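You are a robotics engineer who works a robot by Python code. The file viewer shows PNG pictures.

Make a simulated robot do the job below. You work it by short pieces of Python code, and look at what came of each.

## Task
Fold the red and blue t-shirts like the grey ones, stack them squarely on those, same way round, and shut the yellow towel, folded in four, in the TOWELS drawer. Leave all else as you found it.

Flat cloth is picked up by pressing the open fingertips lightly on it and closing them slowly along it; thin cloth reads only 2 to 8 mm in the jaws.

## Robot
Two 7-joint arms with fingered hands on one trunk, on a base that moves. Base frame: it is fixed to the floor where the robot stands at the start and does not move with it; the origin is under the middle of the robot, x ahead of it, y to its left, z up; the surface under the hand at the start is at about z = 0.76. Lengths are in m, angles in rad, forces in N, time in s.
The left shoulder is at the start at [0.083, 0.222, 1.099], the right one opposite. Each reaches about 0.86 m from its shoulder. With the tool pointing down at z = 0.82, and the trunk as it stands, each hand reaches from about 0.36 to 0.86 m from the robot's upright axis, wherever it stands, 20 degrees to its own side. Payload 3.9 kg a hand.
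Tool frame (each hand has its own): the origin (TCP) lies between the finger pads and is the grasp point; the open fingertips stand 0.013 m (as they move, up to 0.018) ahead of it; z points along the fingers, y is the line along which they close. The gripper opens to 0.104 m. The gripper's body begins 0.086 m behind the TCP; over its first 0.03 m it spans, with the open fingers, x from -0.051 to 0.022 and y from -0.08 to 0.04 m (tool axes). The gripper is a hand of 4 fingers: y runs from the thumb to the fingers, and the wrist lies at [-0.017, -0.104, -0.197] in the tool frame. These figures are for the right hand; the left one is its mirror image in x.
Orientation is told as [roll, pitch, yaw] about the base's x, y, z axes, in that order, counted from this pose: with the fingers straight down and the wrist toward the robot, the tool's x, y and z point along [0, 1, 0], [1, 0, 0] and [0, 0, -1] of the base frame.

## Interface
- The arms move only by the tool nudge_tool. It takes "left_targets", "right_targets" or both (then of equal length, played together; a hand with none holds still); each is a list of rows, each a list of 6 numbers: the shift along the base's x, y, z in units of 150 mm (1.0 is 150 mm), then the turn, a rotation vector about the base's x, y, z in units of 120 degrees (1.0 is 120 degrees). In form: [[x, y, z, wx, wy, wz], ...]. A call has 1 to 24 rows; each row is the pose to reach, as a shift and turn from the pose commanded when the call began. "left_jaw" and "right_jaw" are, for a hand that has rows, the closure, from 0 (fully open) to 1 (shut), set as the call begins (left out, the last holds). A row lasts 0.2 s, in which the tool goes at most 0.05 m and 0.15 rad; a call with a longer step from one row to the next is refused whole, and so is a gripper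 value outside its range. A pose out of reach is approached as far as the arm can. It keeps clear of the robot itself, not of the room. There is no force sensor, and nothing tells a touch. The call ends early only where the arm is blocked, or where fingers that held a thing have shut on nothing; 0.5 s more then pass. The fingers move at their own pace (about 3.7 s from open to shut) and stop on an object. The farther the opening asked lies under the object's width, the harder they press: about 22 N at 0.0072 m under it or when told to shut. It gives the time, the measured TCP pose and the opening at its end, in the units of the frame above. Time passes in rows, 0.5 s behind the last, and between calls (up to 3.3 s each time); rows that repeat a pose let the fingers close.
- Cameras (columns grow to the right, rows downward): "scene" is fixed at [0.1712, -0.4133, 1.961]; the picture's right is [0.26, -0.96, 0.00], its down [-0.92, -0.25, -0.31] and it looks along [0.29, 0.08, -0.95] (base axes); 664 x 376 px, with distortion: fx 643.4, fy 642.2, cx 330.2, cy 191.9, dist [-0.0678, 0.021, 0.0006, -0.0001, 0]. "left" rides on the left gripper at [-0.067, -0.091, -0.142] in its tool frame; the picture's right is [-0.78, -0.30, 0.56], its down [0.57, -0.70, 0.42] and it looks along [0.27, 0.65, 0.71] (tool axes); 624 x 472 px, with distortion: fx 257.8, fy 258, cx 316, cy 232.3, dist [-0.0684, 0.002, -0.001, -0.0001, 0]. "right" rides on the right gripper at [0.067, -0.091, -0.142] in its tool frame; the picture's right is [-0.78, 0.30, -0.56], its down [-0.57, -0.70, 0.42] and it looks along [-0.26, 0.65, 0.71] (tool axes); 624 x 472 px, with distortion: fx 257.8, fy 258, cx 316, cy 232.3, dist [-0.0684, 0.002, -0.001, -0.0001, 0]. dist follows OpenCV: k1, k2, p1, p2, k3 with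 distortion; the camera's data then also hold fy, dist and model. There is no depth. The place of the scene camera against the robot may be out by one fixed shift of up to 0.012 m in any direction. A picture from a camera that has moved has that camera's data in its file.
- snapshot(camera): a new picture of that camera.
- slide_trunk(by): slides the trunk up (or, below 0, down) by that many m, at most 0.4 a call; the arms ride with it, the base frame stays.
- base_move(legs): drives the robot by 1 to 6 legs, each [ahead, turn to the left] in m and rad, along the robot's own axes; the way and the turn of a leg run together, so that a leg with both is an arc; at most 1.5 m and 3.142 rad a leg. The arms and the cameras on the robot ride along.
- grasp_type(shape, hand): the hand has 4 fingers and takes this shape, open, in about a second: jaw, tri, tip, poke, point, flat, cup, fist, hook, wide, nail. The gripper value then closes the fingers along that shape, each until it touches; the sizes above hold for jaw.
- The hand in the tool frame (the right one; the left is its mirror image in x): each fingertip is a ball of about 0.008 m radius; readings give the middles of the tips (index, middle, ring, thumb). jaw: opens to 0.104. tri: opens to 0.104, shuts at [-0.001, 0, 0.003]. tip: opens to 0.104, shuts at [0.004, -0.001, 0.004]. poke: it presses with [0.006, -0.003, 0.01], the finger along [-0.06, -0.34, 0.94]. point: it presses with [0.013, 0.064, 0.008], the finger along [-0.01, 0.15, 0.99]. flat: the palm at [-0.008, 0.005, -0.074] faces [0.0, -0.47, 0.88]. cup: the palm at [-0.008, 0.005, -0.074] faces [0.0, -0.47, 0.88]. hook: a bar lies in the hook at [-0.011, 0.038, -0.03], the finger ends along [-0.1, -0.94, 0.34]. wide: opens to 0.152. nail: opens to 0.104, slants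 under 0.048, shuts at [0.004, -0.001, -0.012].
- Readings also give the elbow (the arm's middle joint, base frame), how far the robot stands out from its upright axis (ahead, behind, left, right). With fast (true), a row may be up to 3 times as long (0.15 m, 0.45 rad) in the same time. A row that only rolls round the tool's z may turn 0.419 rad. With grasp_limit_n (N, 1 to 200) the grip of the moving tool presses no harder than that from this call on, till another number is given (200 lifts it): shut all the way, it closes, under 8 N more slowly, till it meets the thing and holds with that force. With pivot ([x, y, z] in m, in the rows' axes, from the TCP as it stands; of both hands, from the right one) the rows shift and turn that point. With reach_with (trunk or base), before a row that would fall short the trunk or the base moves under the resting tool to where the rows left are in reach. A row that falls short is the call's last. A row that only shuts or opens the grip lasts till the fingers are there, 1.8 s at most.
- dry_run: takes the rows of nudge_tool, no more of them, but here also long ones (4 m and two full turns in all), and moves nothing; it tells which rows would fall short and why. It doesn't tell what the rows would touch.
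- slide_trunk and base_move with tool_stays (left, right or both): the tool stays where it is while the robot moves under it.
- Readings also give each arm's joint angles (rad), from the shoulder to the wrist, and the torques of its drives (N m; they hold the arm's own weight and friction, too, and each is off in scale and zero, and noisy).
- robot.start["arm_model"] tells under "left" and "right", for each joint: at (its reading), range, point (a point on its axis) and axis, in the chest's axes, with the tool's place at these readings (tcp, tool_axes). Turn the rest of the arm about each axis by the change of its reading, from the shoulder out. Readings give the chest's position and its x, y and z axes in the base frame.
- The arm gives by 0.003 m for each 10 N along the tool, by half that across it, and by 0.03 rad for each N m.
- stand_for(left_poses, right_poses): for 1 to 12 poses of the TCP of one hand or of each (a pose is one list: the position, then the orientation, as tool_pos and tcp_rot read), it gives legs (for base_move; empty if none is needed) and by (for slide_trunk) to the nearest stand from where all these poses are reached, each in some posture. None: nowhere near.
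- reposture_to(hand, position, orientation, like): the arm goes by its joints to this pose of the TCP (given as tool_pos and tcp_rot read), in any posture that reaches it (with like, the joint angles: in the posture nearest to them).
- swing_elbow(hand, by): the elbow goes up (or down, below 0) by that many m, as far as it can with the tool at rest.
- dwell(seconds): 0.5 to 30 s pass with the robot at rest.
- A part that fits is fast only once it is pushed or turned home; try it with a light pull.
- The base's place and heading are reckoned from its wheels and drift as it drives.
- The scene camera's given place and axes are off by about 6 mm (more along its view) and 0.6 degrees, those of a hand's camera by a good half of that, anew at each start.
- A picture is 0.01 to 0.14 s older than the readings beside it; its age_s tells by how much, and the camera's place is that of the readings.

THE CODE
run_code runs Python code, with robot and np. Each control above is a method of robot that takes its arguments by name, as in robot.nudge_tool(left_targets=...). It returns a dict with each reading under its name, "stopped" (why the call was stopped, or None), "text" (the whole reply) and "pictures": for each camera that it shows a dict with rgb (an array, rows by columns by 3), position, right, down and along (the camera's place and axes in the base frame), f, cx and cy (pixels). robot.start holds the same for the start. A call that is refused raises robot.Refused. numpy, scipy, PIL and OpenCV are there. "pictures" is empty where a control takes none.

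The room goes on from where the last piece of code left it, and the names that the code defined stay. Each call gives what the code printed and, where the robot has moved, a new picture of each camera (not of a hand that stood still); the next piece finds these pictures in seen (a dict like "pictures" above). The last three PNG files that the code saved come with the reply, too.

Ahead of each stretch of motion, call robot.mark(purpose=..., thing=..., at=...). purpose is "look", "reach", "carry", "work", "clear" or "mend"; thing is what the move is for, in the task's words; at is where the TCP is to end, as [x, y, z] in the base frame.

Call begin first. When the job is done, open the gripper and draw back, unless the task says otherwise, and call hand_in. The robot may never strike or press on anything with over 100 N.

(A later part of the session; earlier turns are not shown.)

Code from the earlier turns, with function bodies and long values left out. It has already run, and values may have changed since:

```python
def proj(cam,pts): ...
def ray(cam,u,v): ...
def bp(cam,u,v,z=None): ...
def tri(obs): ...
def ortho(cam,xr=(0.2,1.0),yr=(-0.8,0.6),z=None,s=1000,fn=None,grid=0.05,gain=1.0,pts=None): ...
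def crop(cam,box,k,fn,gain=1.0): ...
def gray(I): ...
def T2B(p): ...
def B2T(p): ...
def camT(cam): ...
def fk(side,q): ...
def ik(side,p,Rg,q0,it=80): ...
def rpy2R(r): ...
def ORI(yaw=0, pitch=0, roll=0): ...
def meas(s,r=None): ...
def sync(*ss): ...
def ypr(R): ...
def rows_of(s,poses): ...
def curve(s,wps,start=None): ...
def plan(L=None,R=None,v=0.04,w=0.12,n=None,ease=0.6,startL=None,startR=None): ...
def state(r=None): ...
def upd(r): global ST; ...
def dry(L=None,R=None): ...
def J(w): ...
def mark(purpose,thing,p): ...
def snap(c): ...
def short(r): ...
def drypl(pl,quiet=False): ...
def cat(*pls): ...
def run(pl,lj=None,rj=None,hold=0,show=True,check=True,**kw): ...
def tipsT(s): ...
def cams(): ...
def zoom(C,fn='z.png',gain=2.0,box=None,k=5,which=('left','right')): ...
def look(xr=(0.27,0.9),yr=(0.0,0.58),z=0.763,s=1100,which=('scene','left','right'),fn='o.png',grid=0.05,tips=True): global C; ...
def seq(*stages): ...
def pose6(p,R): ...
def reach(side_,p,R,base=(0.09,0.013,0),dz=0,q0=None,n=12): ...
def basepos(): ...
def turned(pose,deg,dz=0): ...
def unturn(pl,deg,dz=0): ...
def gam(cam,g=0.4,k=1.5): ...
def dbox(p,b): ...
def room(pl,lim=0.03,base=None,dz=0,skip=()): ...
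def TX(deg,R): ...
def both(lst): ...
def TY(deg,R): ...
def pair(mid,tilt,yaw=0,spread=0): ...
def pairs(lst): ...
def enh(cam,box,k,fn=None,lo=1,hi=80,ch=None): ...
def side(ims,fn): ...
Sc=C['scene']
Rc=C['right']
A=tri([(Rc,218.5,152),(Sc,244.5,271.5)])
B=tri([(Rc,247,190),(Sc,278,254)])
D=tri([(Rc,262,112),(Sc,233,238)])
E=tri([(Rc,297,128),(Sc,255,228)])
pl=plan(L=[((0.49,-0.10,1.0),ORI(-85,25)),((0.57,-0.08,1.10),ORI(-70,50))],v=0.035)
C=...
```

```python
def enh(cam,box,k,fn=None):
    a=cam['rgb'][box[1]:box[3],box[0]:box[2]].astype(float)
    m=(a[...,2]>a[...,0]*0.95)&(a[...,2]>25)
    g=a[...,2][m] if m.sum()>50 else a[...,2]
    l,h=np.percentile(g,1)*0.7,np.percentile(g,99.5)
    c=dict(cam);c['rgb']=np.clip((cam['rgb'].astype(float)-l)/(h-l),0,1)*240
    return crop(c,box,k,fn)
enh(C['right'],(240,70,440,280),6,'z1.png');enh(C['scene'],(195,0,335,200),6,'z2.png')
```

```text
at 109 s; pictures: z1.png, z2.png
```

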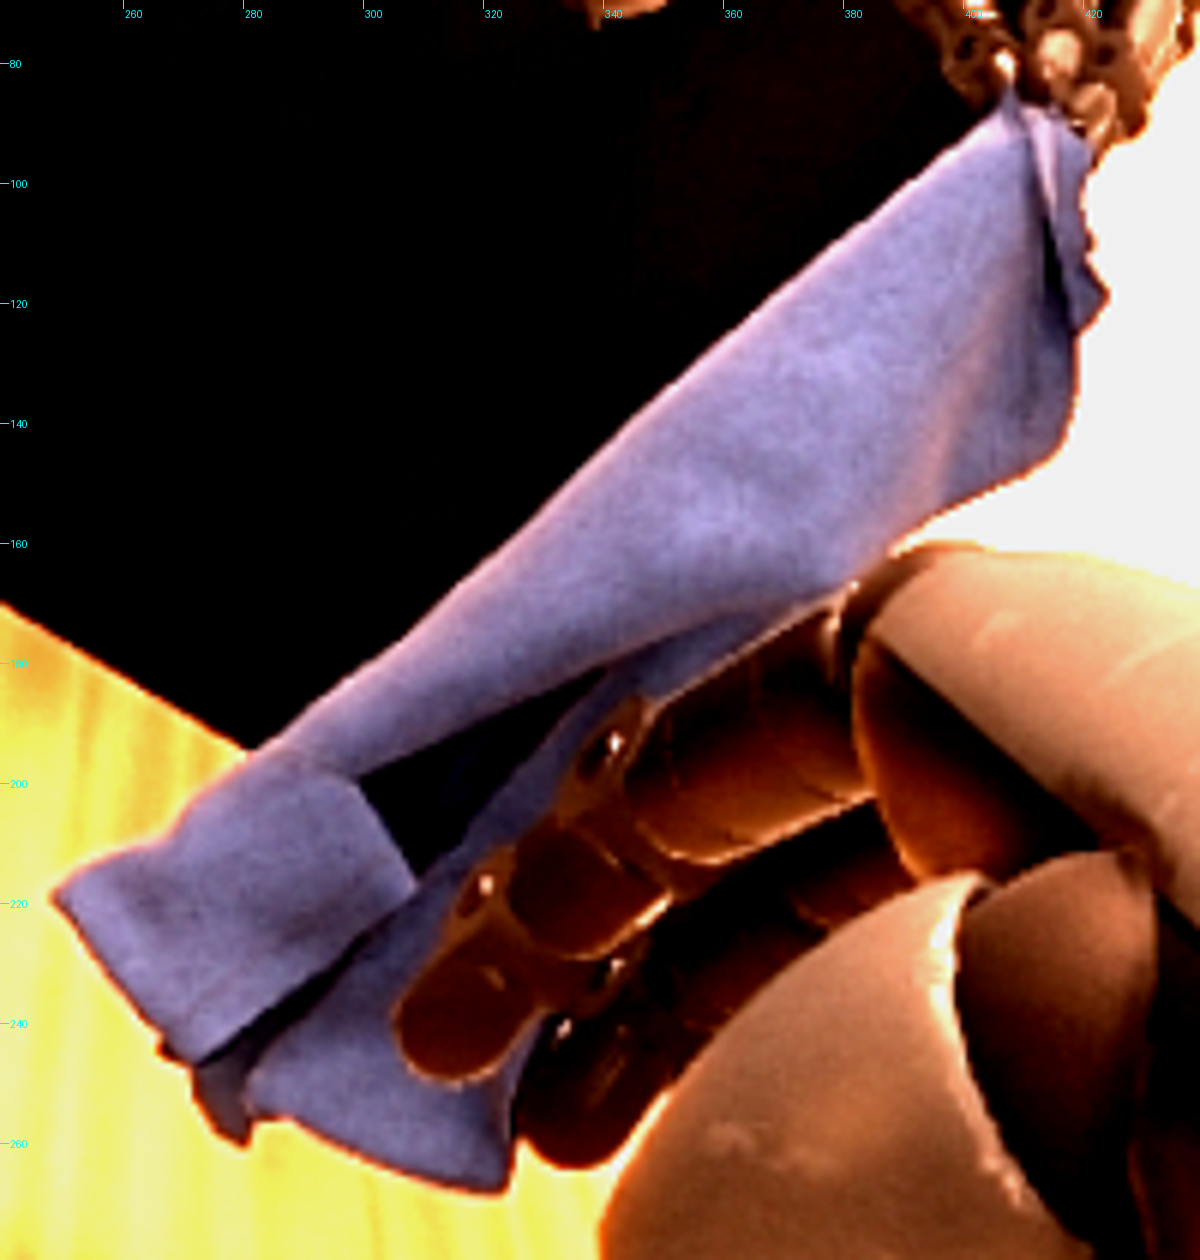

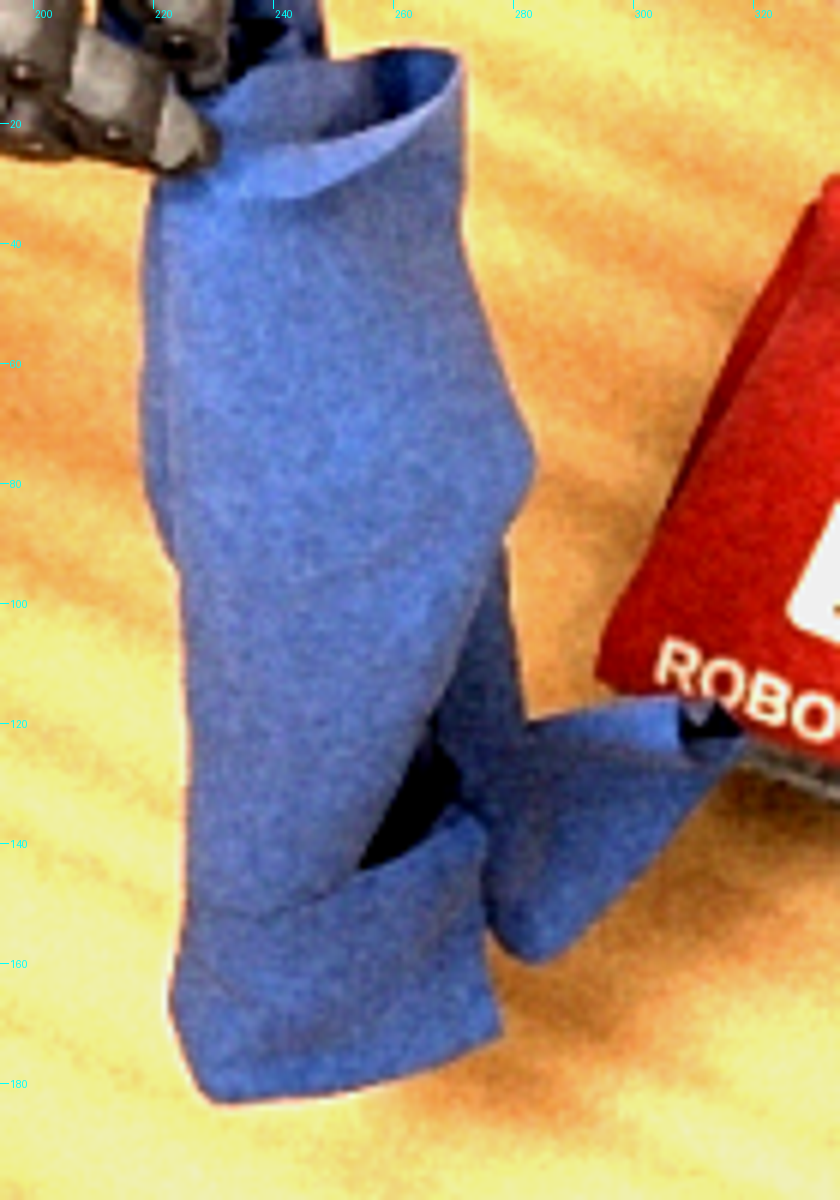

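```python
Sc=C['scene'];Rc=C['right'];PIC5=C
for nm,a,b in(('sh1',(248,219),(229,182)),('tip1',(272,246),(278,171)),('low1',(308,217),(274,135)),('sh2',(281,250),(283,159)),('tip2',(323,267.5),(318,122)),('bulge',(416,143),(283,76)),('loop',(424,118),(271,10))):
    p,e=tri([(Rc,*a),(Sc,*b)]);print(nm,np.round(p,3),e)
```

```text
sh1 [ 0.483 -0.071  0.924] [array([0.5, 0.2]), array([-0.3,  0.5])]
tip1 [ 0.533 -0.14   0.935] [array([0.9, 0.5]), array([-0.7,  0.8])]
low1 [ 0.559 -0.125  1.02 ] [array([1.4, 0.8]), array([-1.4,  1.3])]
sh2 [ 0.555 -0.137  0.934] [array([1.2, 0.6]), array([-1. ,  1.1])]
tip2 [ 0.635 -0.167  0.96 ] [array([0.3, 0.2]), array([-0.3,  0.2])]
bulge [ 0.578 -0.163  1.233] [array([-7.2, -4.3]), array([ 8.7, -5.3])]
loop [ 0.612 -0.113  1.281] [array([4.1, 2.1]), array([-5.2,  3.5])]
at 109 s; pictures: none, as the robot has not moved
```

```python
pl=plan(L=[((0.535,-0.02,1.27),ORI(-68,35)),((0.53,0.025,1.19),ORI(-66,25)),((0.63,0.13,1.04),ORI(-55,15)),((0.73,0.23,0.90),ORI(-42,8)),((0.80,0.30,0.81),ORI(-35,5))],v=0.04)
room(pl,0.05)
if drypl(pl):
    mark('work','blue t-shirt',(0.80,0.30,0.81))
    r=run(pl)
    look(xr=(0.3,0.95),yr=(-0.25,0.45),z=0.77,s=1400,which=('scene','left'))
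```

```text
rows 22
left at [0.7984 0.3009 0.8107] [-34.9   5.2   0.1] err mm [-1.6  0.9  0.7] w 0.0 elbow [0.425 0.374 1.201] 
   q [0.852, 0.976, -1.745, 0.799, 0.246, 0.393, 1.337] tq [11.03, 10.48, 4.04, -3.72, 0.74, 0.15, -0.03] 
   tips [[-0.0069, 0.0033, 0.0044], [0.011, 0.0028, 0.0039], [0.029, -0.0005, 0.0009], [0.0011, -0.0097, 0.0029]]
right at [ 0.4453 -0.4103  1.1   ] [75.  25.3  0.1] err mm [-0.5 -0.1  1.1] w 0.0451 elbow [ 0.089 -0.476  1.164] 
   q [-0.045, 1.028, 0.374, 1.813, 2.169, -1.677, -1.175] tq [7.73, 11.66, 7.08, 2.39, 0.53, 0.3, 0.17] 
   tips [[0.0088, 0.0302, 0.0042], [-0.0103, 0.0299, 0.0035], [-0.0321, 0.0311, 0.0002], [-0.0006, -0.0306, 0.003]]
t 117.7 stopped None chest [0.0884, -0.0071, 1.3051] base [0.0857, -0.0064, -0.354]
at 118 s; pictures: scene, left, o.png
```

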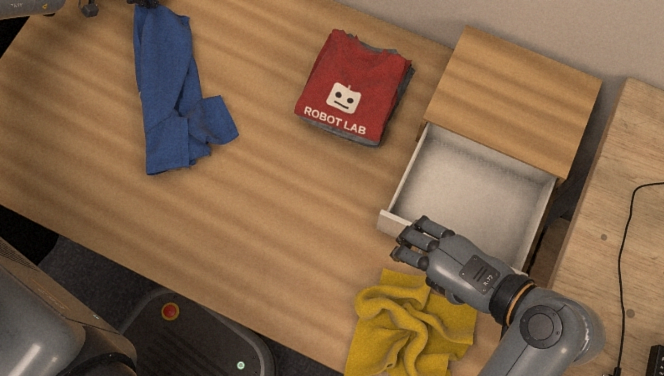

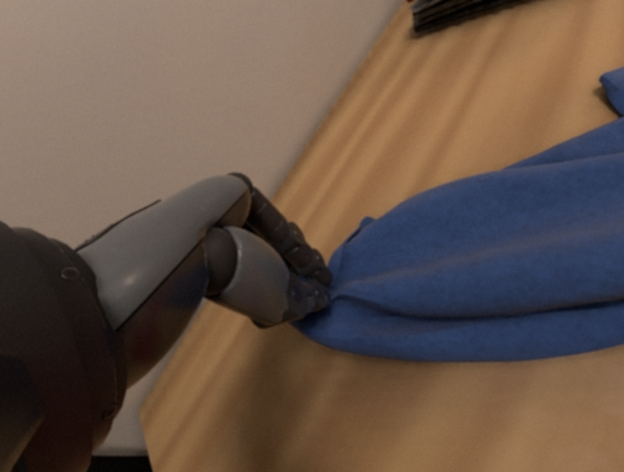

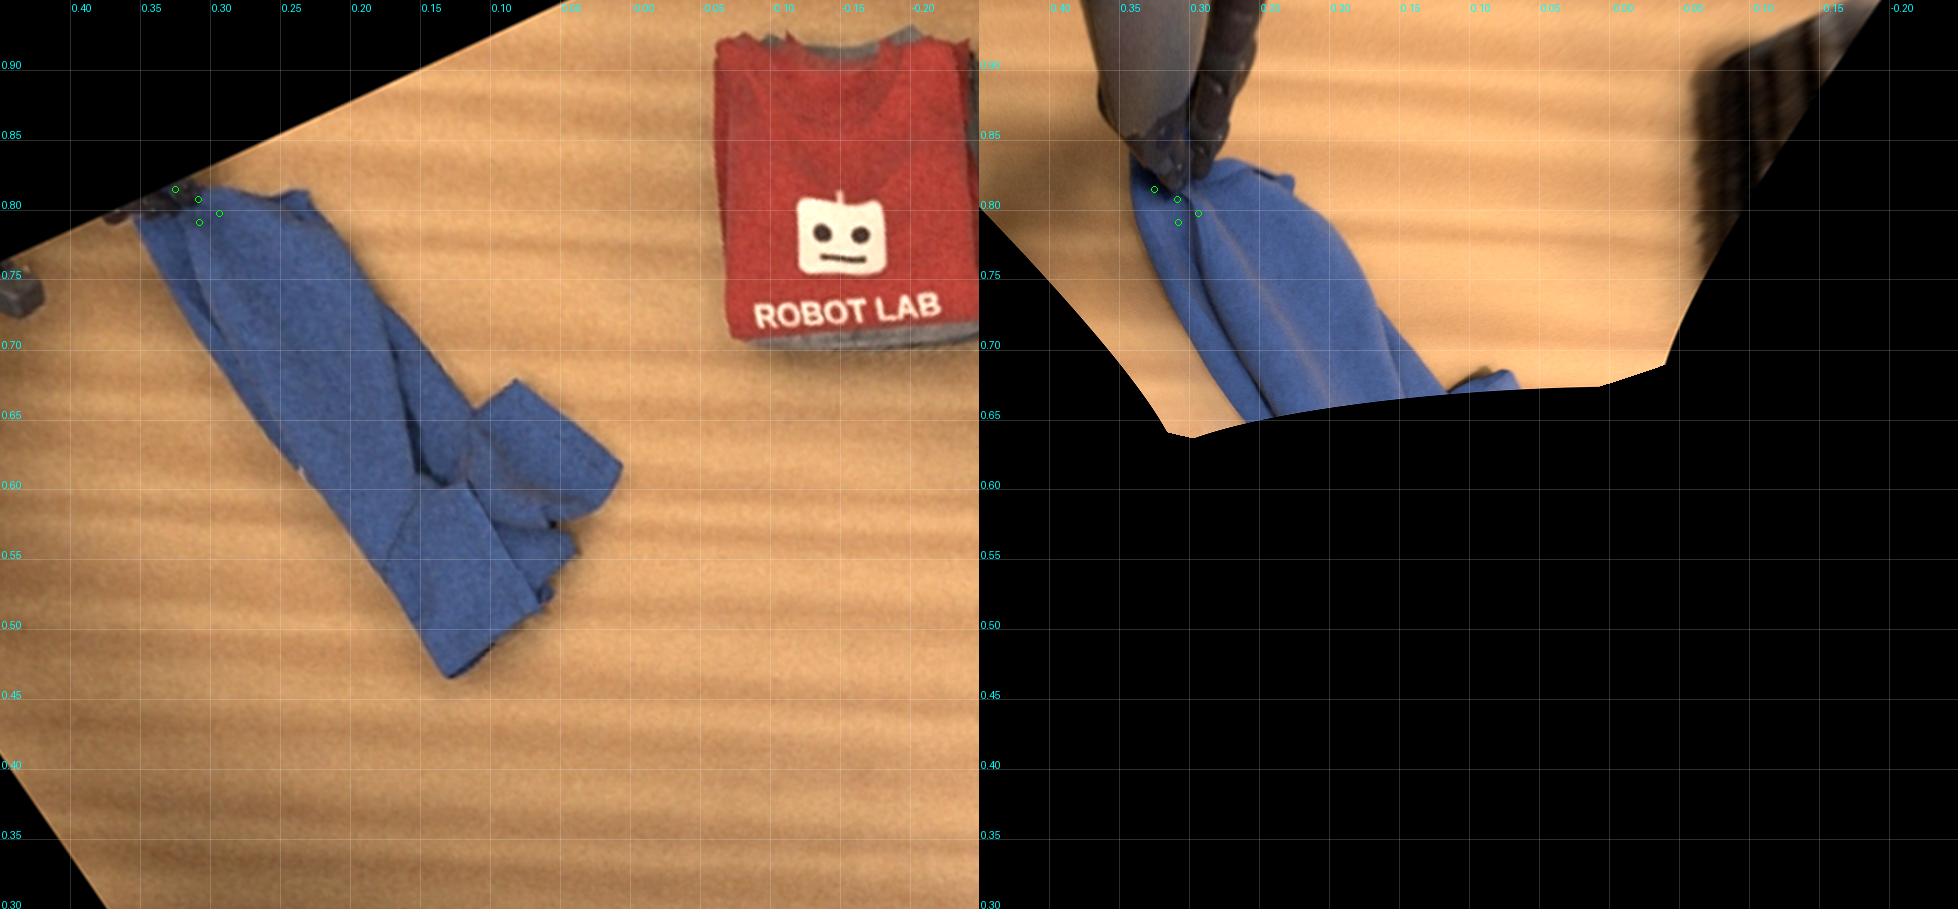

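```python
mark('reach','blue t-shirt',(0.50,0.20,0.88))
p0=plan(L=[((0.802,0.302,0.812),ORI(-35,5))],R=[((0.447,-0.40,1.098),ORI(74,24))],n=3,ease=0)
p1=plan(L=[((0.77,0.30,0.87),ORI(-35,5)),((0.49,0.20,0.88),ORI(-30,0))],R=[((0.48,-0.30,1.04),ORI(62,16)),((0.55,-0.04,0.89),ORI(40,0))],startL=p0['left'][-1],startR=p0['right'][-1])
pl=cat(p0,p1);room(pl,0.05)
if drypl(pl):
    r=run(pl,lj=J(0.036),rj=J(0.036))
    look(xr=(0.4,0.85),yr=(-0.05,0.35),z=0.772,s=1650)
    side([enh(C['left'],(280,120,600,400),3,None),enh(C['right'],(80,80,400,360),3,None)],'z1.png')
```

```text
near: {('left', 'elbow', 'panel'): (0.036, 15)}
rows 16
left at [0.4891 0.2007 0.8811] [-30.   -0.    0.3] err mm [-0.9  0.7  1.1] w 0.0363 elbow [0.285 0.494 1.309] 
   q [0.295, 1.669, -1.381, 2.278, -0.36, -0.48, 1.684] tq [4.35, 8.69, 3.16, 4.33, -0.55, 0.08, -0.01] 
   tips [[-0.0092, 0.0258, 0.0036], [0.0112, 0.0262, 0.0044], [0.0322, 0.0255, -0.0002], [-0.0004, -0.0272, 0.0033]]
right at [ 0.5491 -0.039   0.891 ] [40.  -0.4  0. ] err mm [-0.9  1.   1. ] w 0.0361 elbow [ 0.204 -0.327  1.045] 
   q [0.279, 0.401, -0.885, 1.929, 0.367, -1.126, 0.178] tq [9.43, -2.16, 3.54, 6.66, -1.03, 0.73, 0.09] 
   tips [[0.0094, 0.026, 0.004], [-0.011, 0.0258, 0.0041], [-0.0333, 0.0261, 0.0001], [0.0009, -0.0268, 0.0029]]
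t 121.4 stopped None chest [0.0888, -0.0065, 1.3033] base [0.0857, -0.0064, -0.354]
at 121 s; pictures: scene, right, left, o.png, z1.png
```

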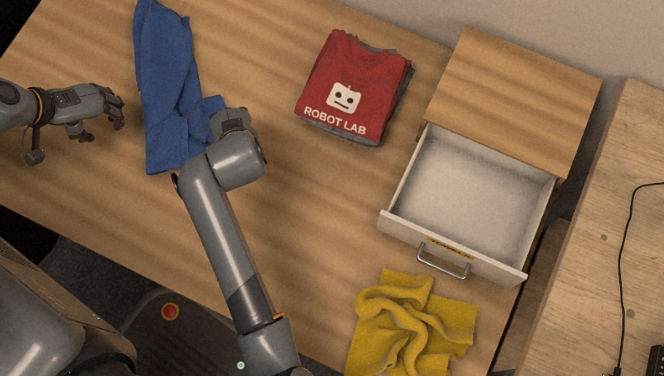

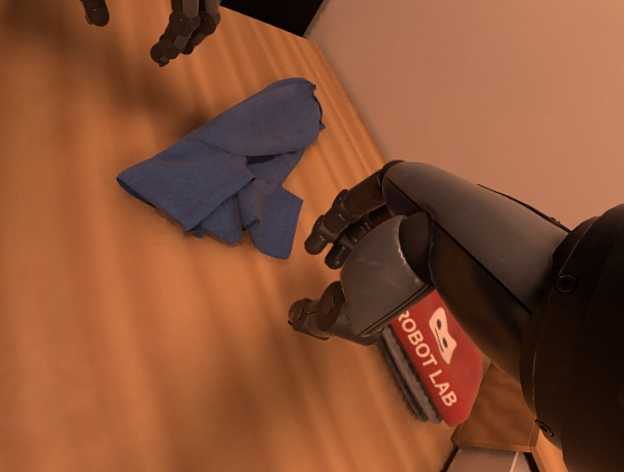

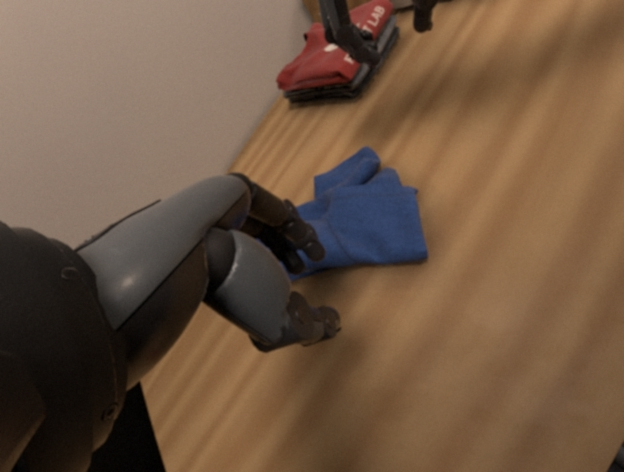

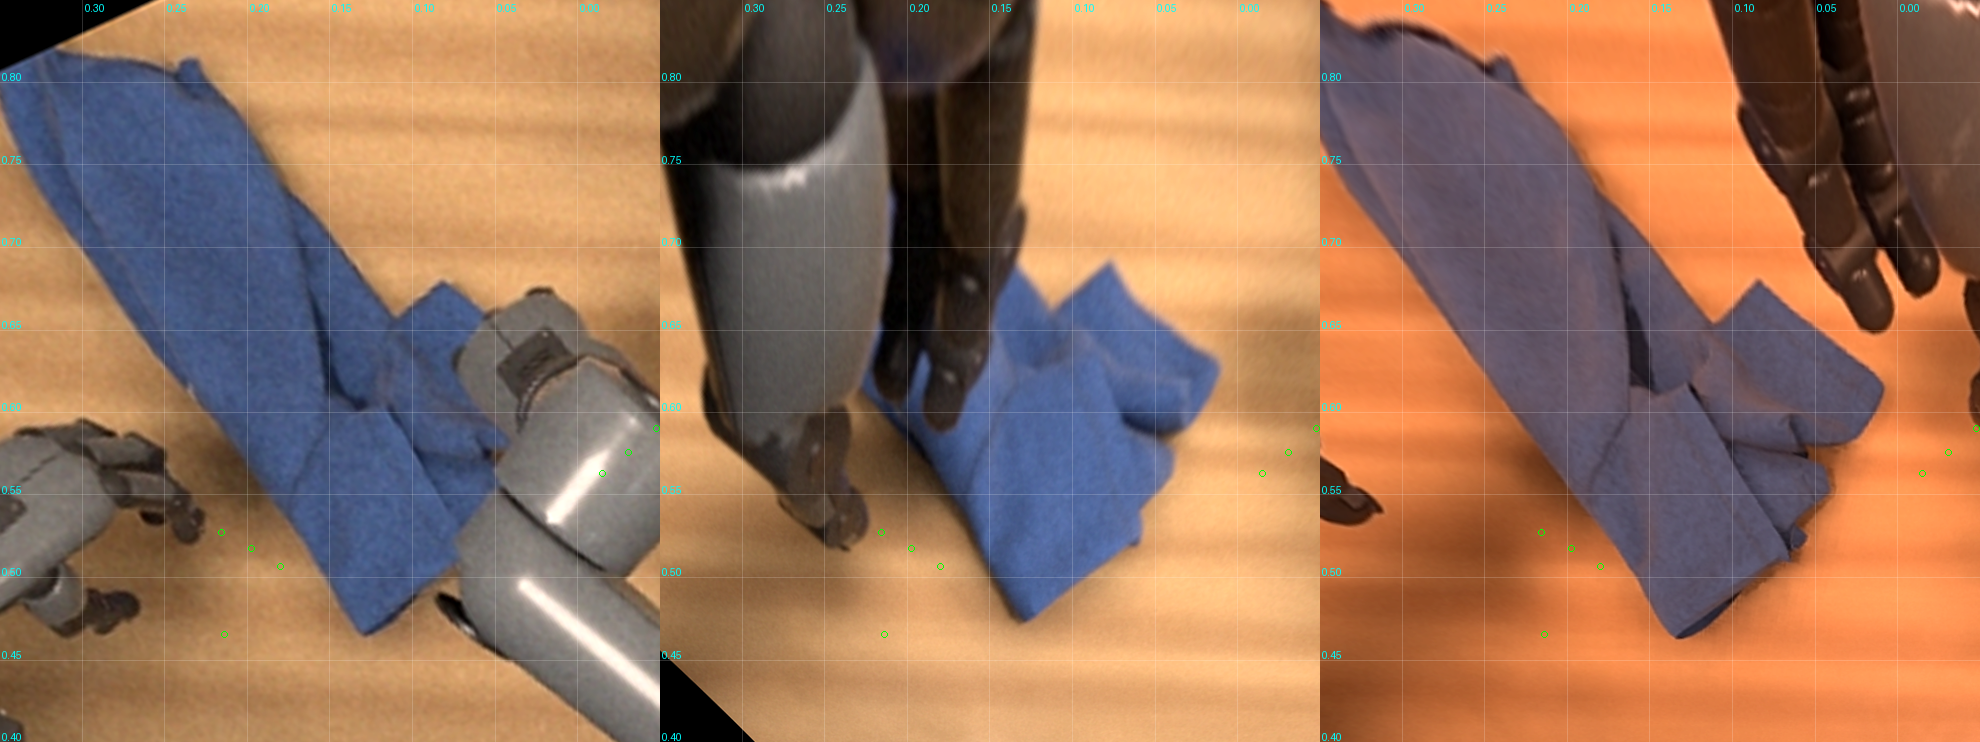

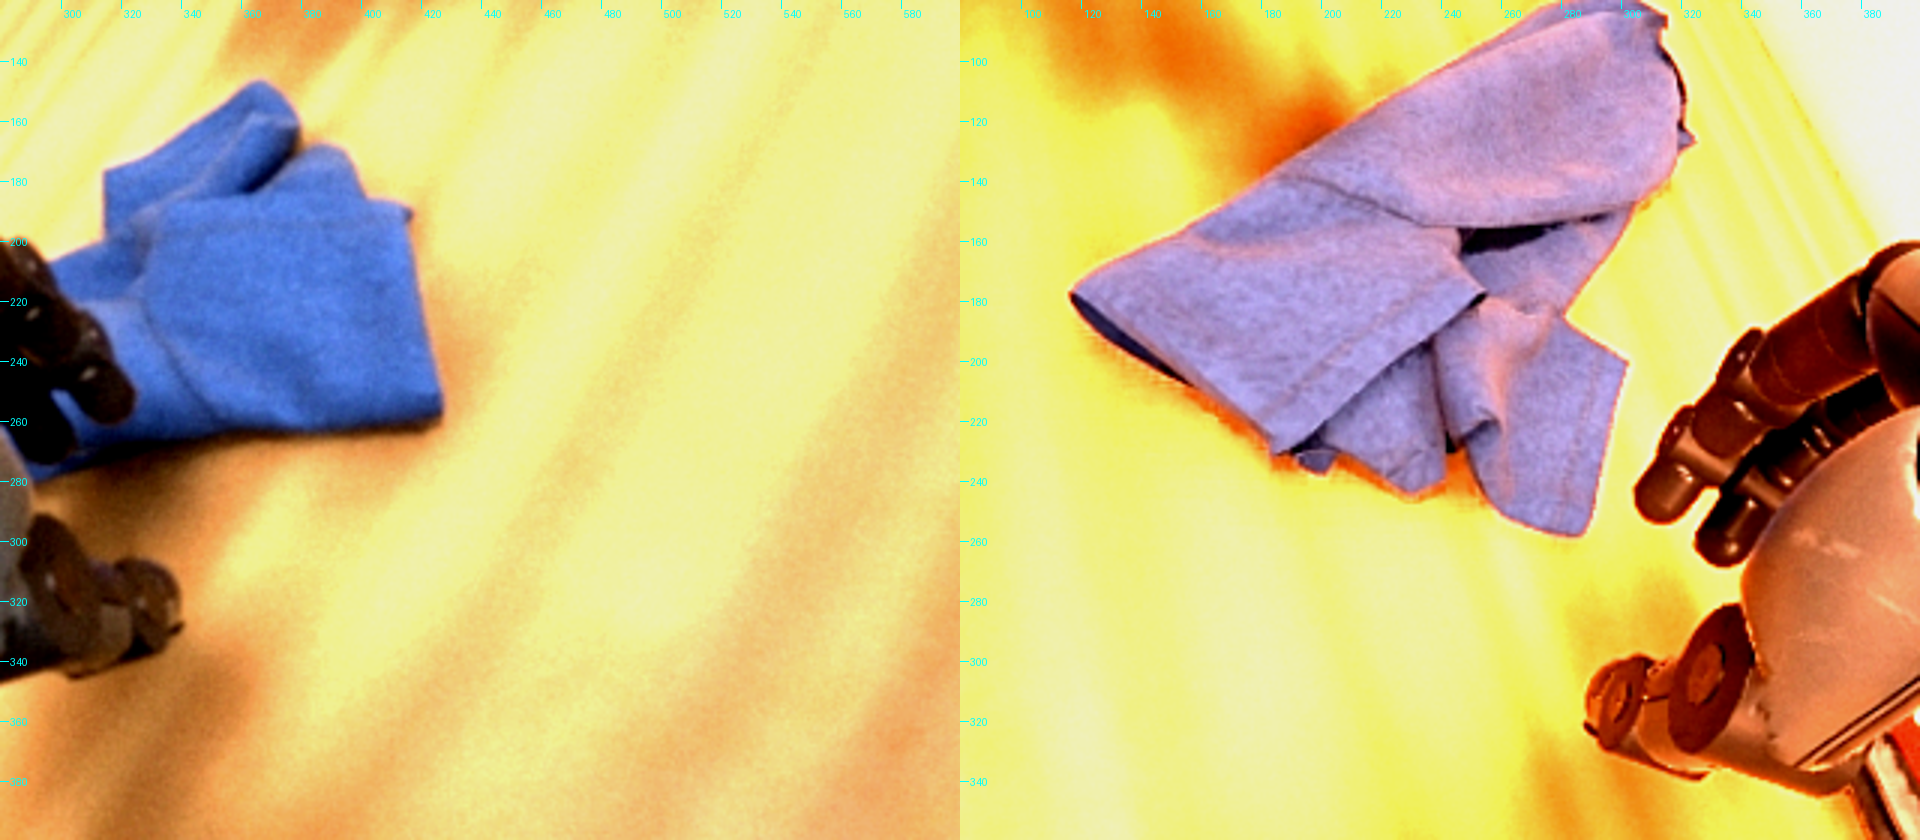

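```python
gL=np.array([0.492,0.124,0.7765]);gR=np.array([0.604,0.045,0.7735]);oL=ORI(-15,2);oR=ORI(35,2)
mark('reach','blue t-shirt',gL)
pl=seq(dict(L=[(gL+[0,0.005,0.04],oL)],R=[(gR+[0,-0.005,0.04],oR)]),dict(L=[(gL,oL)],R=[(gR,oR)],n=3));room(pl)
r=run(pl,lj=J(0.029),rj=J(0.033))
C=cams();zoom(C,gain=2.2)
```

```text
rows 7
left at [0.4913 0.1245 0.778 ] [-15.    2.    0.1] err mm [-0.7  0.5  1.5] w 0.0288 elbow [0.302 0.446 1.159] 
   q [0.244, 1.119, -1.414, 1.972, -0.407, -0.859, 1.765] tq [3.6, 5.88, 2.51, 6.18, -0.93, 0.18, 0.07] 
   tips [[-0.0095, 0.0216, 0.0042], [0.011, 0.0219, 0.0045], [0.0304, 0.0229, -0.0001], [-0.0001, -0.0242, 0.0034]]
right at [0.6027 0.045  0.7755] [35.2  1.8 -0.3] err mm [-1.3 -0.   2. ] w 0.0337 elbow [ 0.258 -0.244  1.048] 
   q [0.447, 0.113, -1.082, 1.258, 0.183, -0.728, 0.419] tq [10.11, -5.29, 2.58, 5.93, -0.92, 0.53, 0.17] 
   tips [[0.0094, 0.0241, 0.0038], [-0.011, 0.0249, 0.0044], [-0.0324, 0.0232, 0.0], [-0.0001, -0.0246, 0.003]]
t 123.2 stopped None chest [0.088, -0.0065, 1.304] base [0.0857, -0.0064, -0.354]
at 123 s; pictures: scene, right, left, z.png
```

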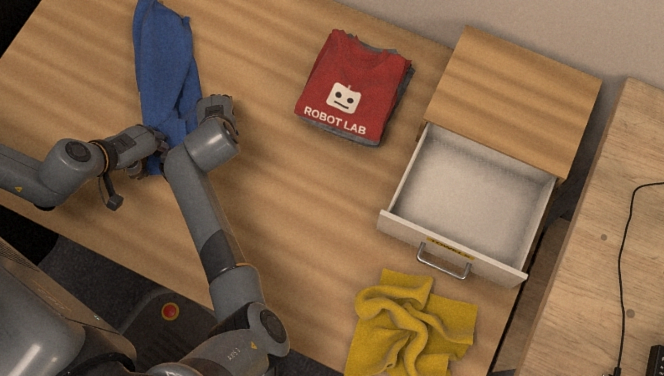

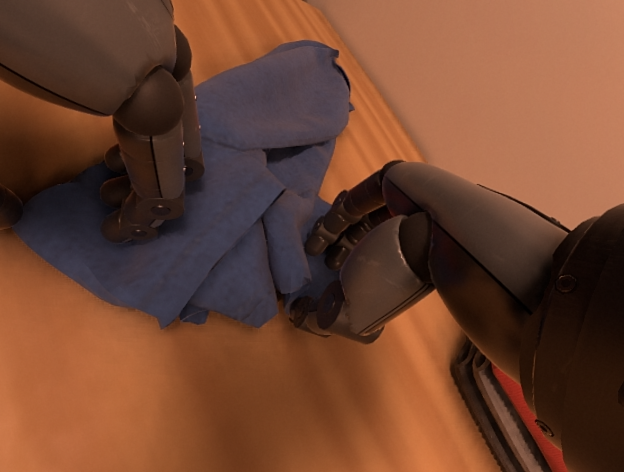

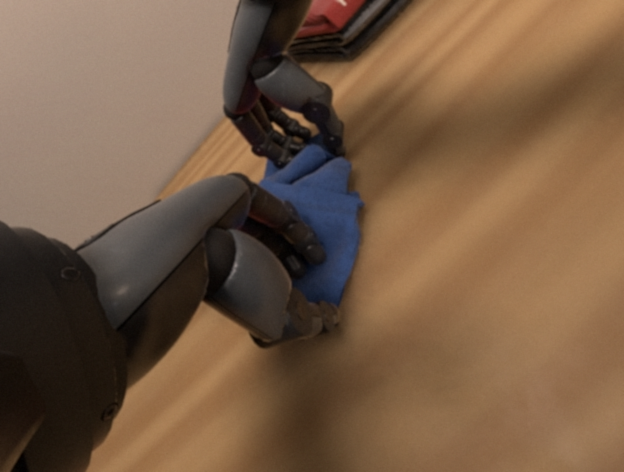

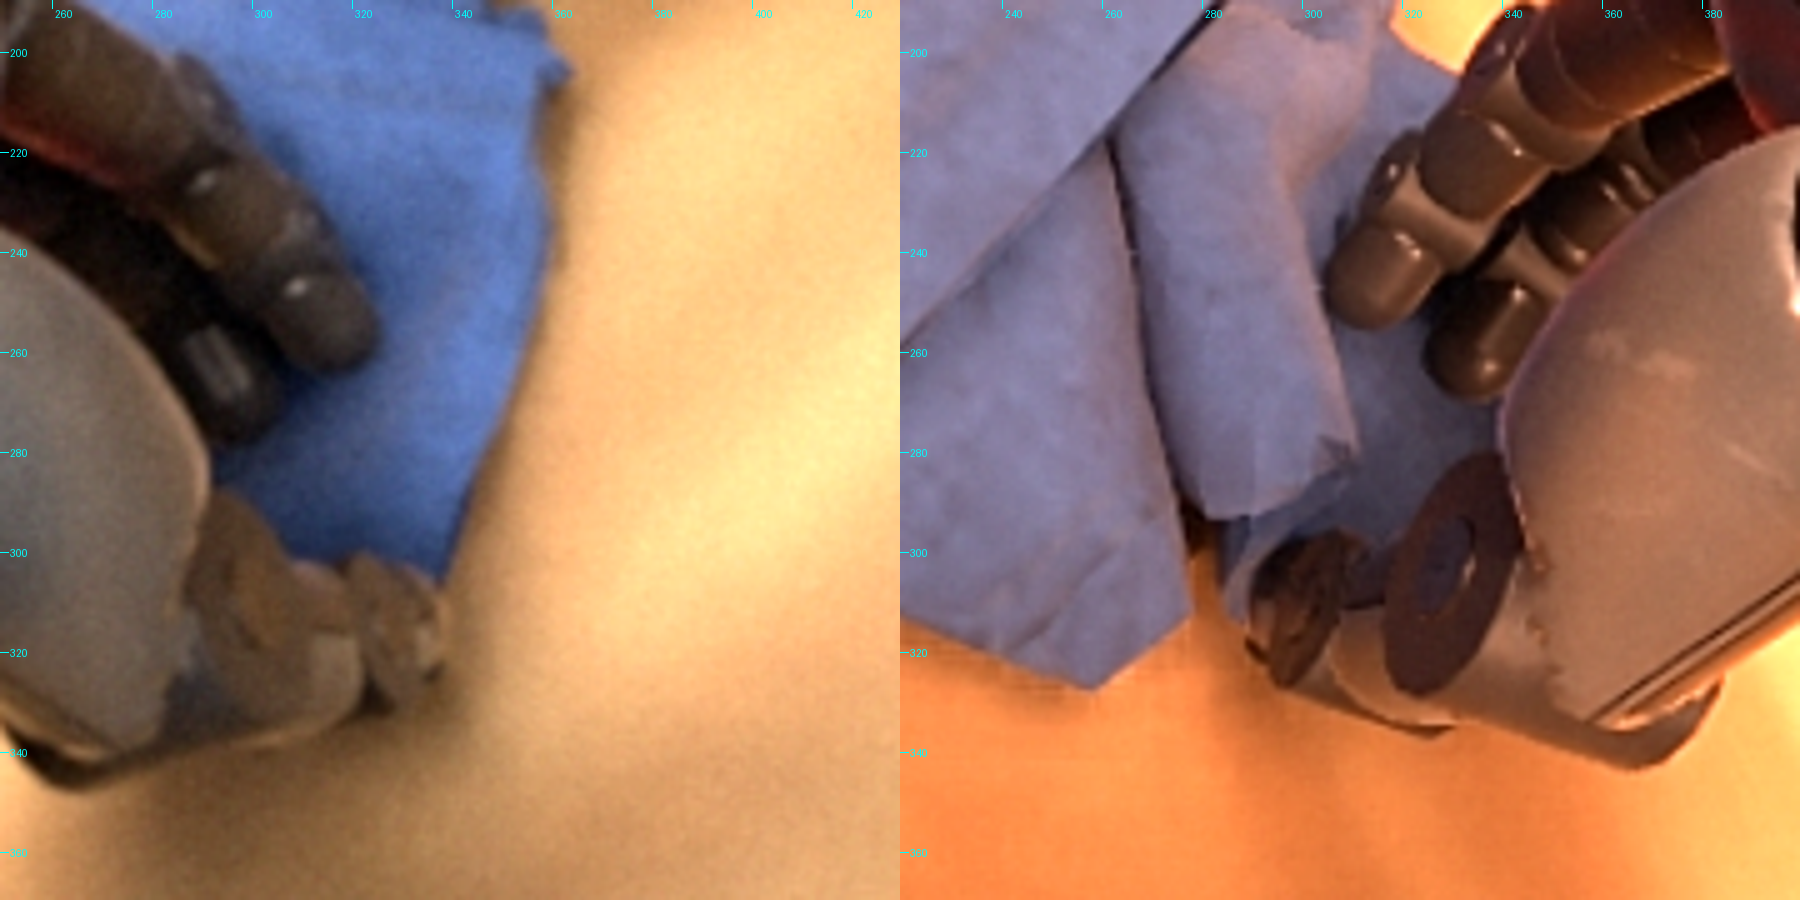

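```python
mark('work','blue t-shirt',(0.66,0.30,1.06))
p0=plan(L=[(gL+[0.002,0,-0.0005],oL)],R=[(gR+[0.002,0.002,-0.0005],oR)],n=6,ease=0)
p1=plan(L=[((0.505,0.14,0.83),ORI(-15,4)),((0.59,0.25,0.95),ORI(-18,15)),((0.67,0.31,1.06),ORI(-20,28))],R=[((0.607,0.04,0.83),ORI(33,4)),((0.635,0.025,0.95),ORI(28,15)),((0.68,0.02,1.06),ORI(22,28))],startL=p0['left'][-1],startR=p0['right'][-1],v=0.033)
pl=cat(p0,p1);room(pl)
r=run(pl,lj=1,rj=1)
C=cams()
```

```text
rows 20
left at [0.6694 0.3113 1.0606] [-20.2  27.9   0.4] err mm [-0.6  1.3  0.6] w 0.0 elbow [0.175 0.5   1.245] 
   q [-0.599, 1.306, 0.129, 2.143, 0.386, -0.246, 0.843] tq [3.9, 8.18, 7.16, 4.19, -0.99, 0.5, 0.01] 
   tips [[-0.0071, 0.006, 0.0051], [0.0109, 0.007, 0.005], [0.0292, 0.0009, 0.0003], [0.0005, -0.0091, 0.0044]]
right at [0.6792 0.0202 1.0612] [21.9 27.9  0. ] err mm [-0.8  0.2  1.2] w 0.0 elbow [ 0.275 -0.284  1.064] 
   q [0.504, 0.236, -0.862, 1.824, -0.07, -0.944, 0.67] tq [11.41, -2.55, 4.36, 6.44, -1.35, 0.91, 0.2] 
   tips [[0.0075, 0.0015, 0.0036], [-0.0106, 0.008, 0.0046], [-0.0288, -0.0001, 0.0001], [-0.003, -0.0062, 0.0035]]
t 130.6 stopped None chest [0.0889, -0.0067, 1.3046] base [0.0857, -0.0064, -0.354]
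at 131 s; pictures: scene, right, left
```

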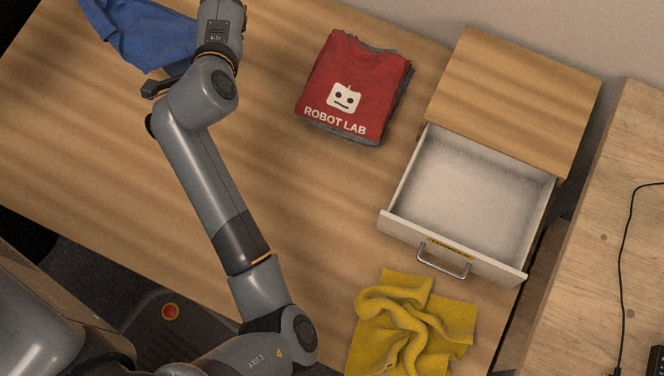

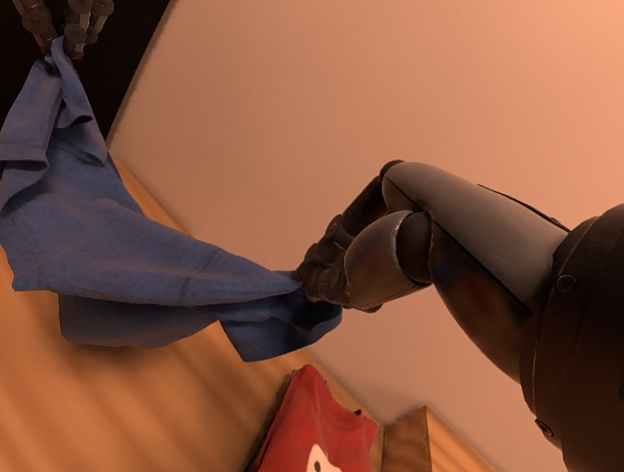

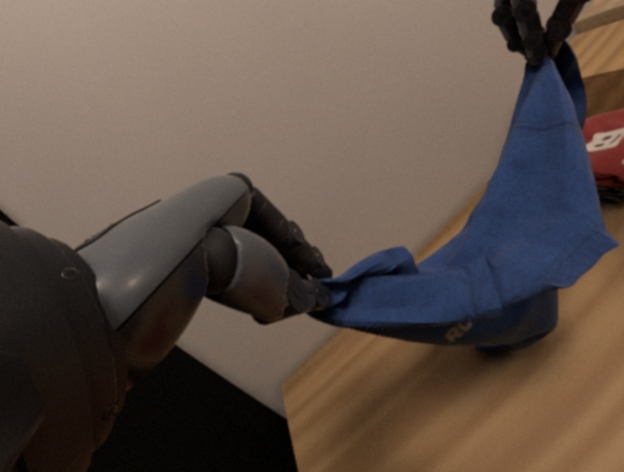

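```python
side([enh(C['left'],(290,30,624,370),3),enh(C['right'],(0,30,360,370),3)],'z1.png')
Lc,Rc=C['left'],C['right']
for nm,a,b in(('collarR',(617,244),(14,290)),('shoulderR',(583,126),(181,304)),('collarL',(500,312),(3,165))):
    p,e=tri([(Lc,*a),(Rc,*b)]);print(nm,np.round(p,3),e)
```

```text
collarR [0.592 0.149 0.959] [array([8.3, 3.1]), array([ 8.3, -4.7])]
shoulderR [0.641 0.074 1.004] [array([4.8, 2. ]), array([ 4.6, -4.3])]
collarL [0.614 0.239 0.982] [array([1.4, 1. ]), array([ 1.4, -0.6])]
at 131 s; pictures: z1.png
```

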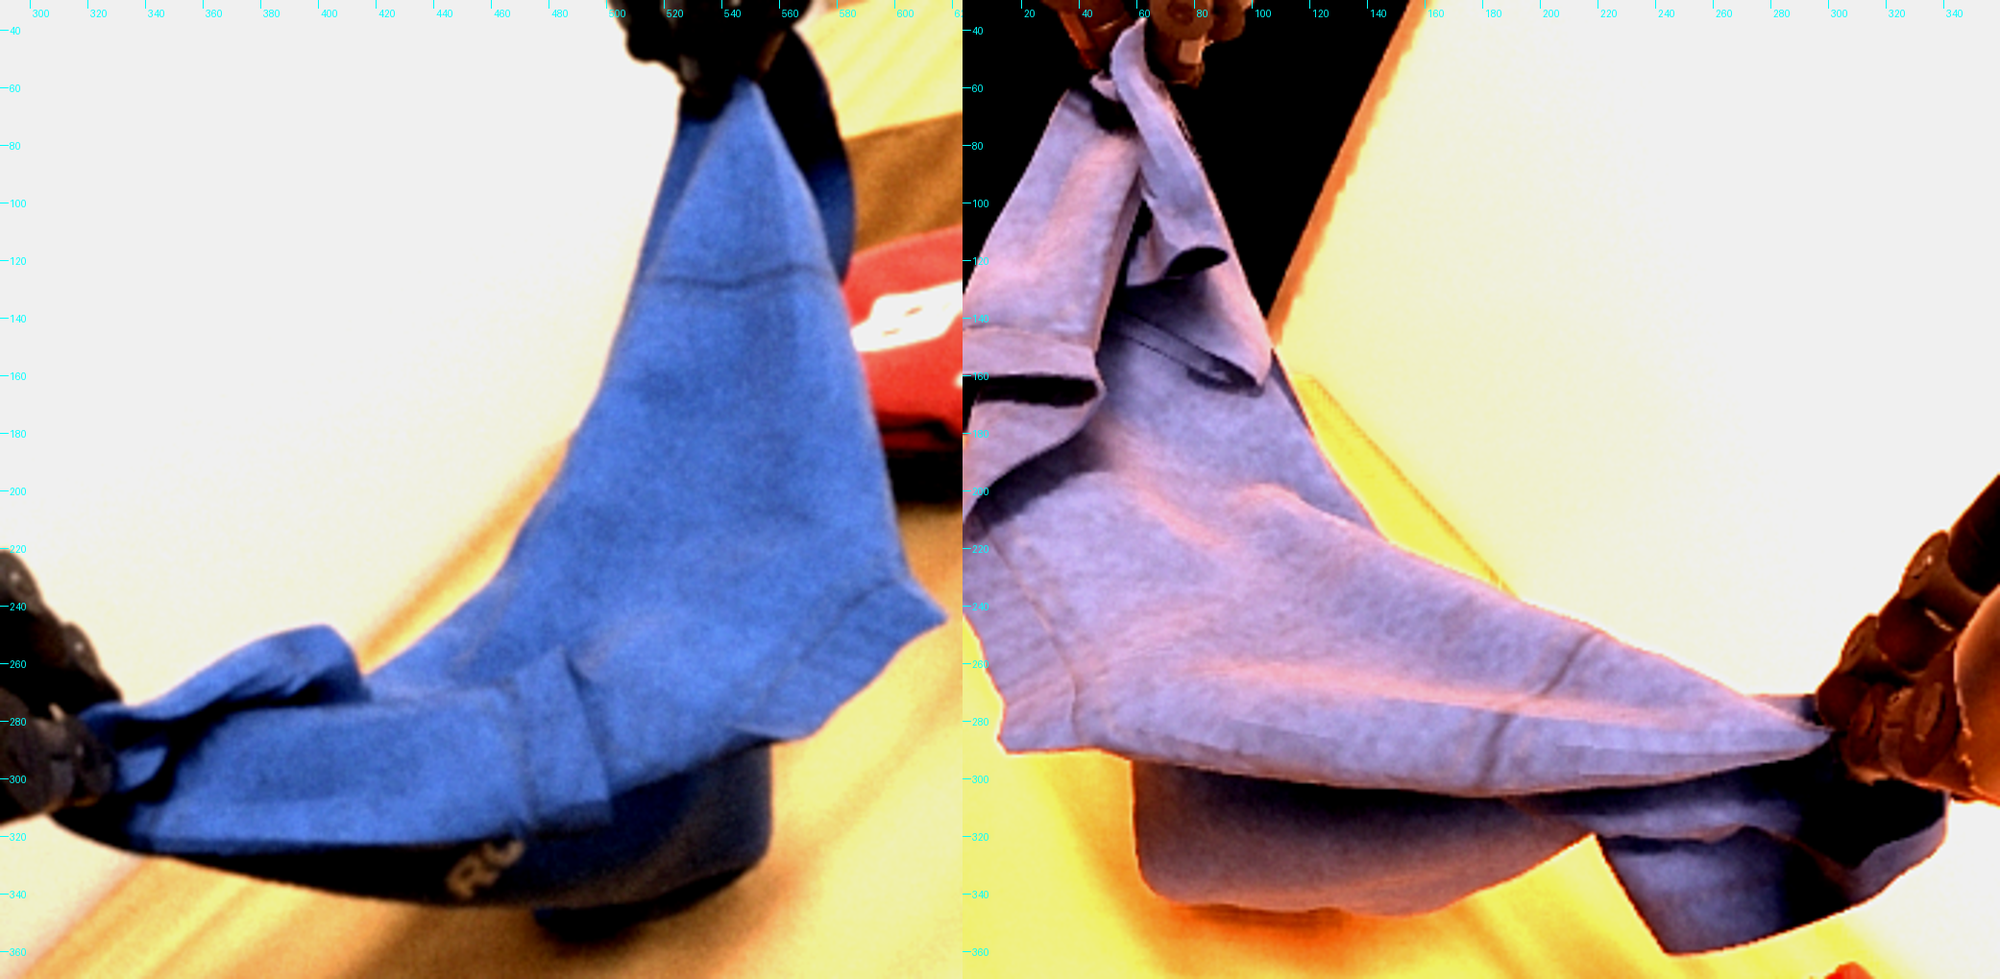

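```python
pl=plan(L=[((0.70,0.31,1.16),ORI(-20,35)),((0.74,0.305,1.25),ORI(-20,40))],R=[((0.705,-0.025,1.14),ORI(18,35)),((0.74,-0.055,1.22),ORI(15,40))],v=0.035)
room(pl)
mark('work','blue t-shirt',(0.74,0.305,1.25))
r=run(pl);C=cams()
```

```text
near: {('left', 'elbow', 'panel'): (0.023, 3)}
rows 7
left at [0.7394 0.3059 1.2501] [-20.   39.9   0.1] err mm [-0.6  0.9  0.1] w 0.0 elbow [0.22  0.505 1.324] 
   q [-0.609, 1.578, 0.478, 2.075, 0.613, -0.201, 0.988] tq [5.27, 8.21, 8.1, -0.26, -0.84, 0.39, 0.01] 
   tips [[-0.0071, 0.006, 0.0051], [0.0108, 0.0082, 0.0061], [0.0292, 0.0009, 0.0003], [0.0022, -0.0082, 0.0041]]
right at [ 0.7393 -0.0551  1.2208] [14.9 39.8 -0.2] err mm [-0.7 -0.1  0.8] w 0.0 elbow [ 0.322 -0.302  1.106] 
   q [0.688, 0.291, -0.634, 1.883, 0.0, -1.005, 0.651] tq [13.52, -0.13, 4.96, 5.4, -1.35, 0.9, 0.18] 
   tips [[0.0072, 0.0007, 0.0027], [-0.0106, 0.008, 0.0046], [-0.0288, -0.0001, 0.0001], [-0.003, -0.0062, 0.0035]]
t 132.6 stopped None chest [0.0891, -0.0067, 1.3063] base [0.0856, -0.0064, -0.354]
at 133 s; pictures: scene, right, left
```

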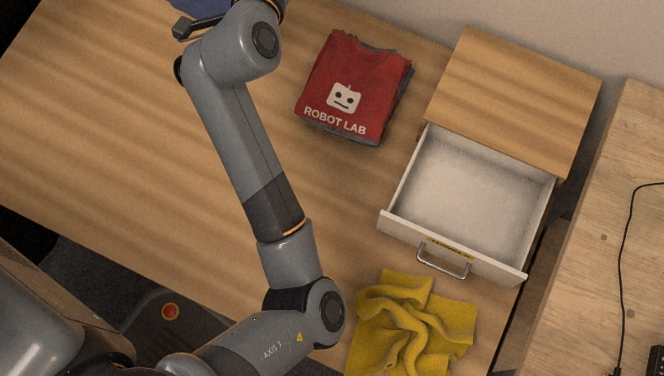

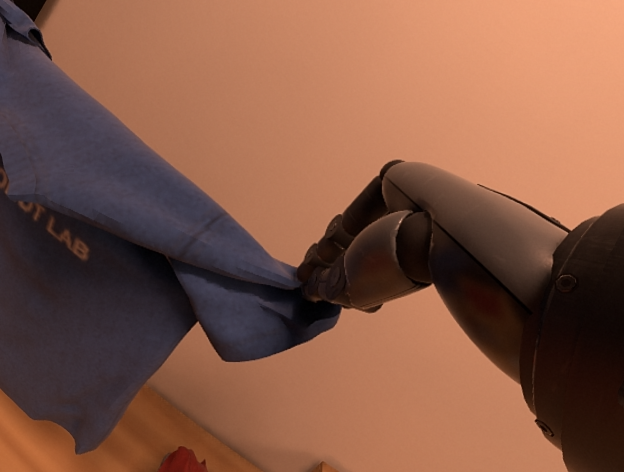

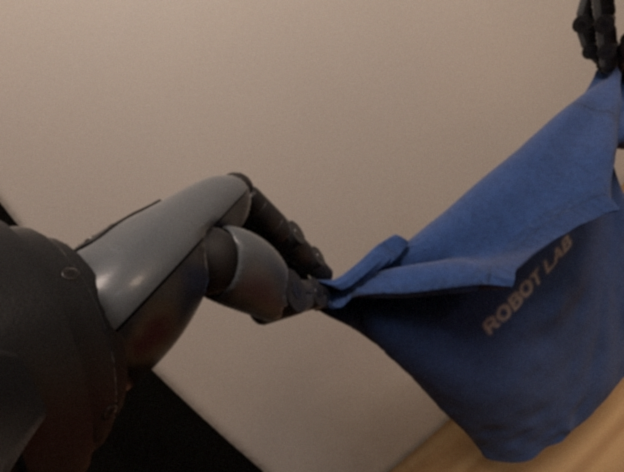

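```python
Lc,Rc=C['left'],C['right']
for nm,cam,uv in(('R hem corner',Rc,(78,453)),('L hem corner',Lc,(490,457)),('L hem mid',Lc,(570,430))):
    d=ray(cam,*uv);o=cam['position'];print(nm,[np.round(o+d*(a-o[0])/d[0],3) for a in(0.70,0.74,0.78)])
print('text B',tri([(Lc,570,243),(Rc,83,252)]))
def lay(lst): # (a of left pinch, z, pitch, dz of right, da of right)
    return dict(L=[((a,0.305,z),ORI(-20,p)) for a,z,p,dz,da in lst],R=[((a+da,-0.057,z+dz),ORI(15,p)) for a,z,p,dz,da in lst])
pl=plan(**lay([(0.83,1.21,42,-0.03,0),(0.845,1.145,40,-0.03,0),(0.76,1.06,32,-0.027,0.01),(0.62,0.95,20,-0.018,0.02),(0.50,0.885,8,-0.008,0.028),(0.42,0.86,0,-0.003,0.03)]),v=0.04)
room(pl);print(drypl(pl),len(pl['left']))
```

```text
R hem corner [array([0.7  , 0.003, 1.01 ]), array([0.74 , 0.014, 0.932]), array([0.78 , 0.024, 0.854])]
L hem corner [array([0.7  , 0.291, 1.082]), array([0.74 , 0.289, 1.017]), array([0.78 , 0.286, 0.952])]
L hem mid [array([0.7  , 0.229, 1.037]), array([0.74 , 0.209, 0.958]), array([0.78 , 0.189, 0.88 ])]
text B (array([0.74817479, 0.10549373, 1.11648229]), [array([2.5, 1.8]), array([ 2.9, -1.9])])
  near: {('left', 'elbow', 'panel'): (0.029, 0)}
True 20
at 135 s; pictures: scene
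```

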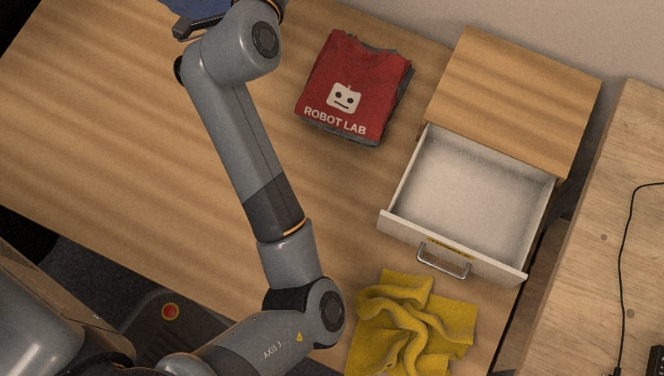

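```python
mark('work','blue t-shirt',(0.42,0.305,0.86))
r=run(pl)
look(xr=(0.28,0.95),yr=(-0.2,0.45),z=0.765,s=1000)
```

```text
rows 20
left at [0.4196 0.3055 0.8606] [-19.8  -0.    0.2] err mm [-0.4  0.5  0.6] w 0.0 elbow [0.067 0.477 1.255] 
   q [-1.038, 1.121, -0.129, 2.276, 0.002, -0.365, 0.826] tq [-1.19, 5.34, 3.37, 5.86, -0.75, 0.35, 0.04] 
   tips [[-0.0071, 0.006, 0.0051], [0.0108, 0.0082, 0.0061], [0.0292, 0.0009, 0.0003], [0.003, -0.0086, 0.0027]]
right at [ 0.4493 -0.0563  0.8575] [14.9 -0.1  0. ] err mm [-0.7  0.7  0.5] w 0.0 elbow [ 0.092 -0.327  1.034] 
   q [-0.07, 0.464, -1.03, 2.084, -0.23, -1.134, 0.712] tq [4.69, -2.29, 1.74, 6.99, -1.19, 0.41, 0.08] 
   tips [[0.007, -0.0011, 0.0032], [-0.0106, 0.008, 0.0046], [-0.0288, -0.0001, 0.0001], [-0.0026, -0.0048, 0.0029]]
t 139.9 stopped None chest [0.0892, -0.0069, 1.3046] base [0.0857, -0.0064, -0.354]
at 140 s; pictures: scene, right, left, o.png
```

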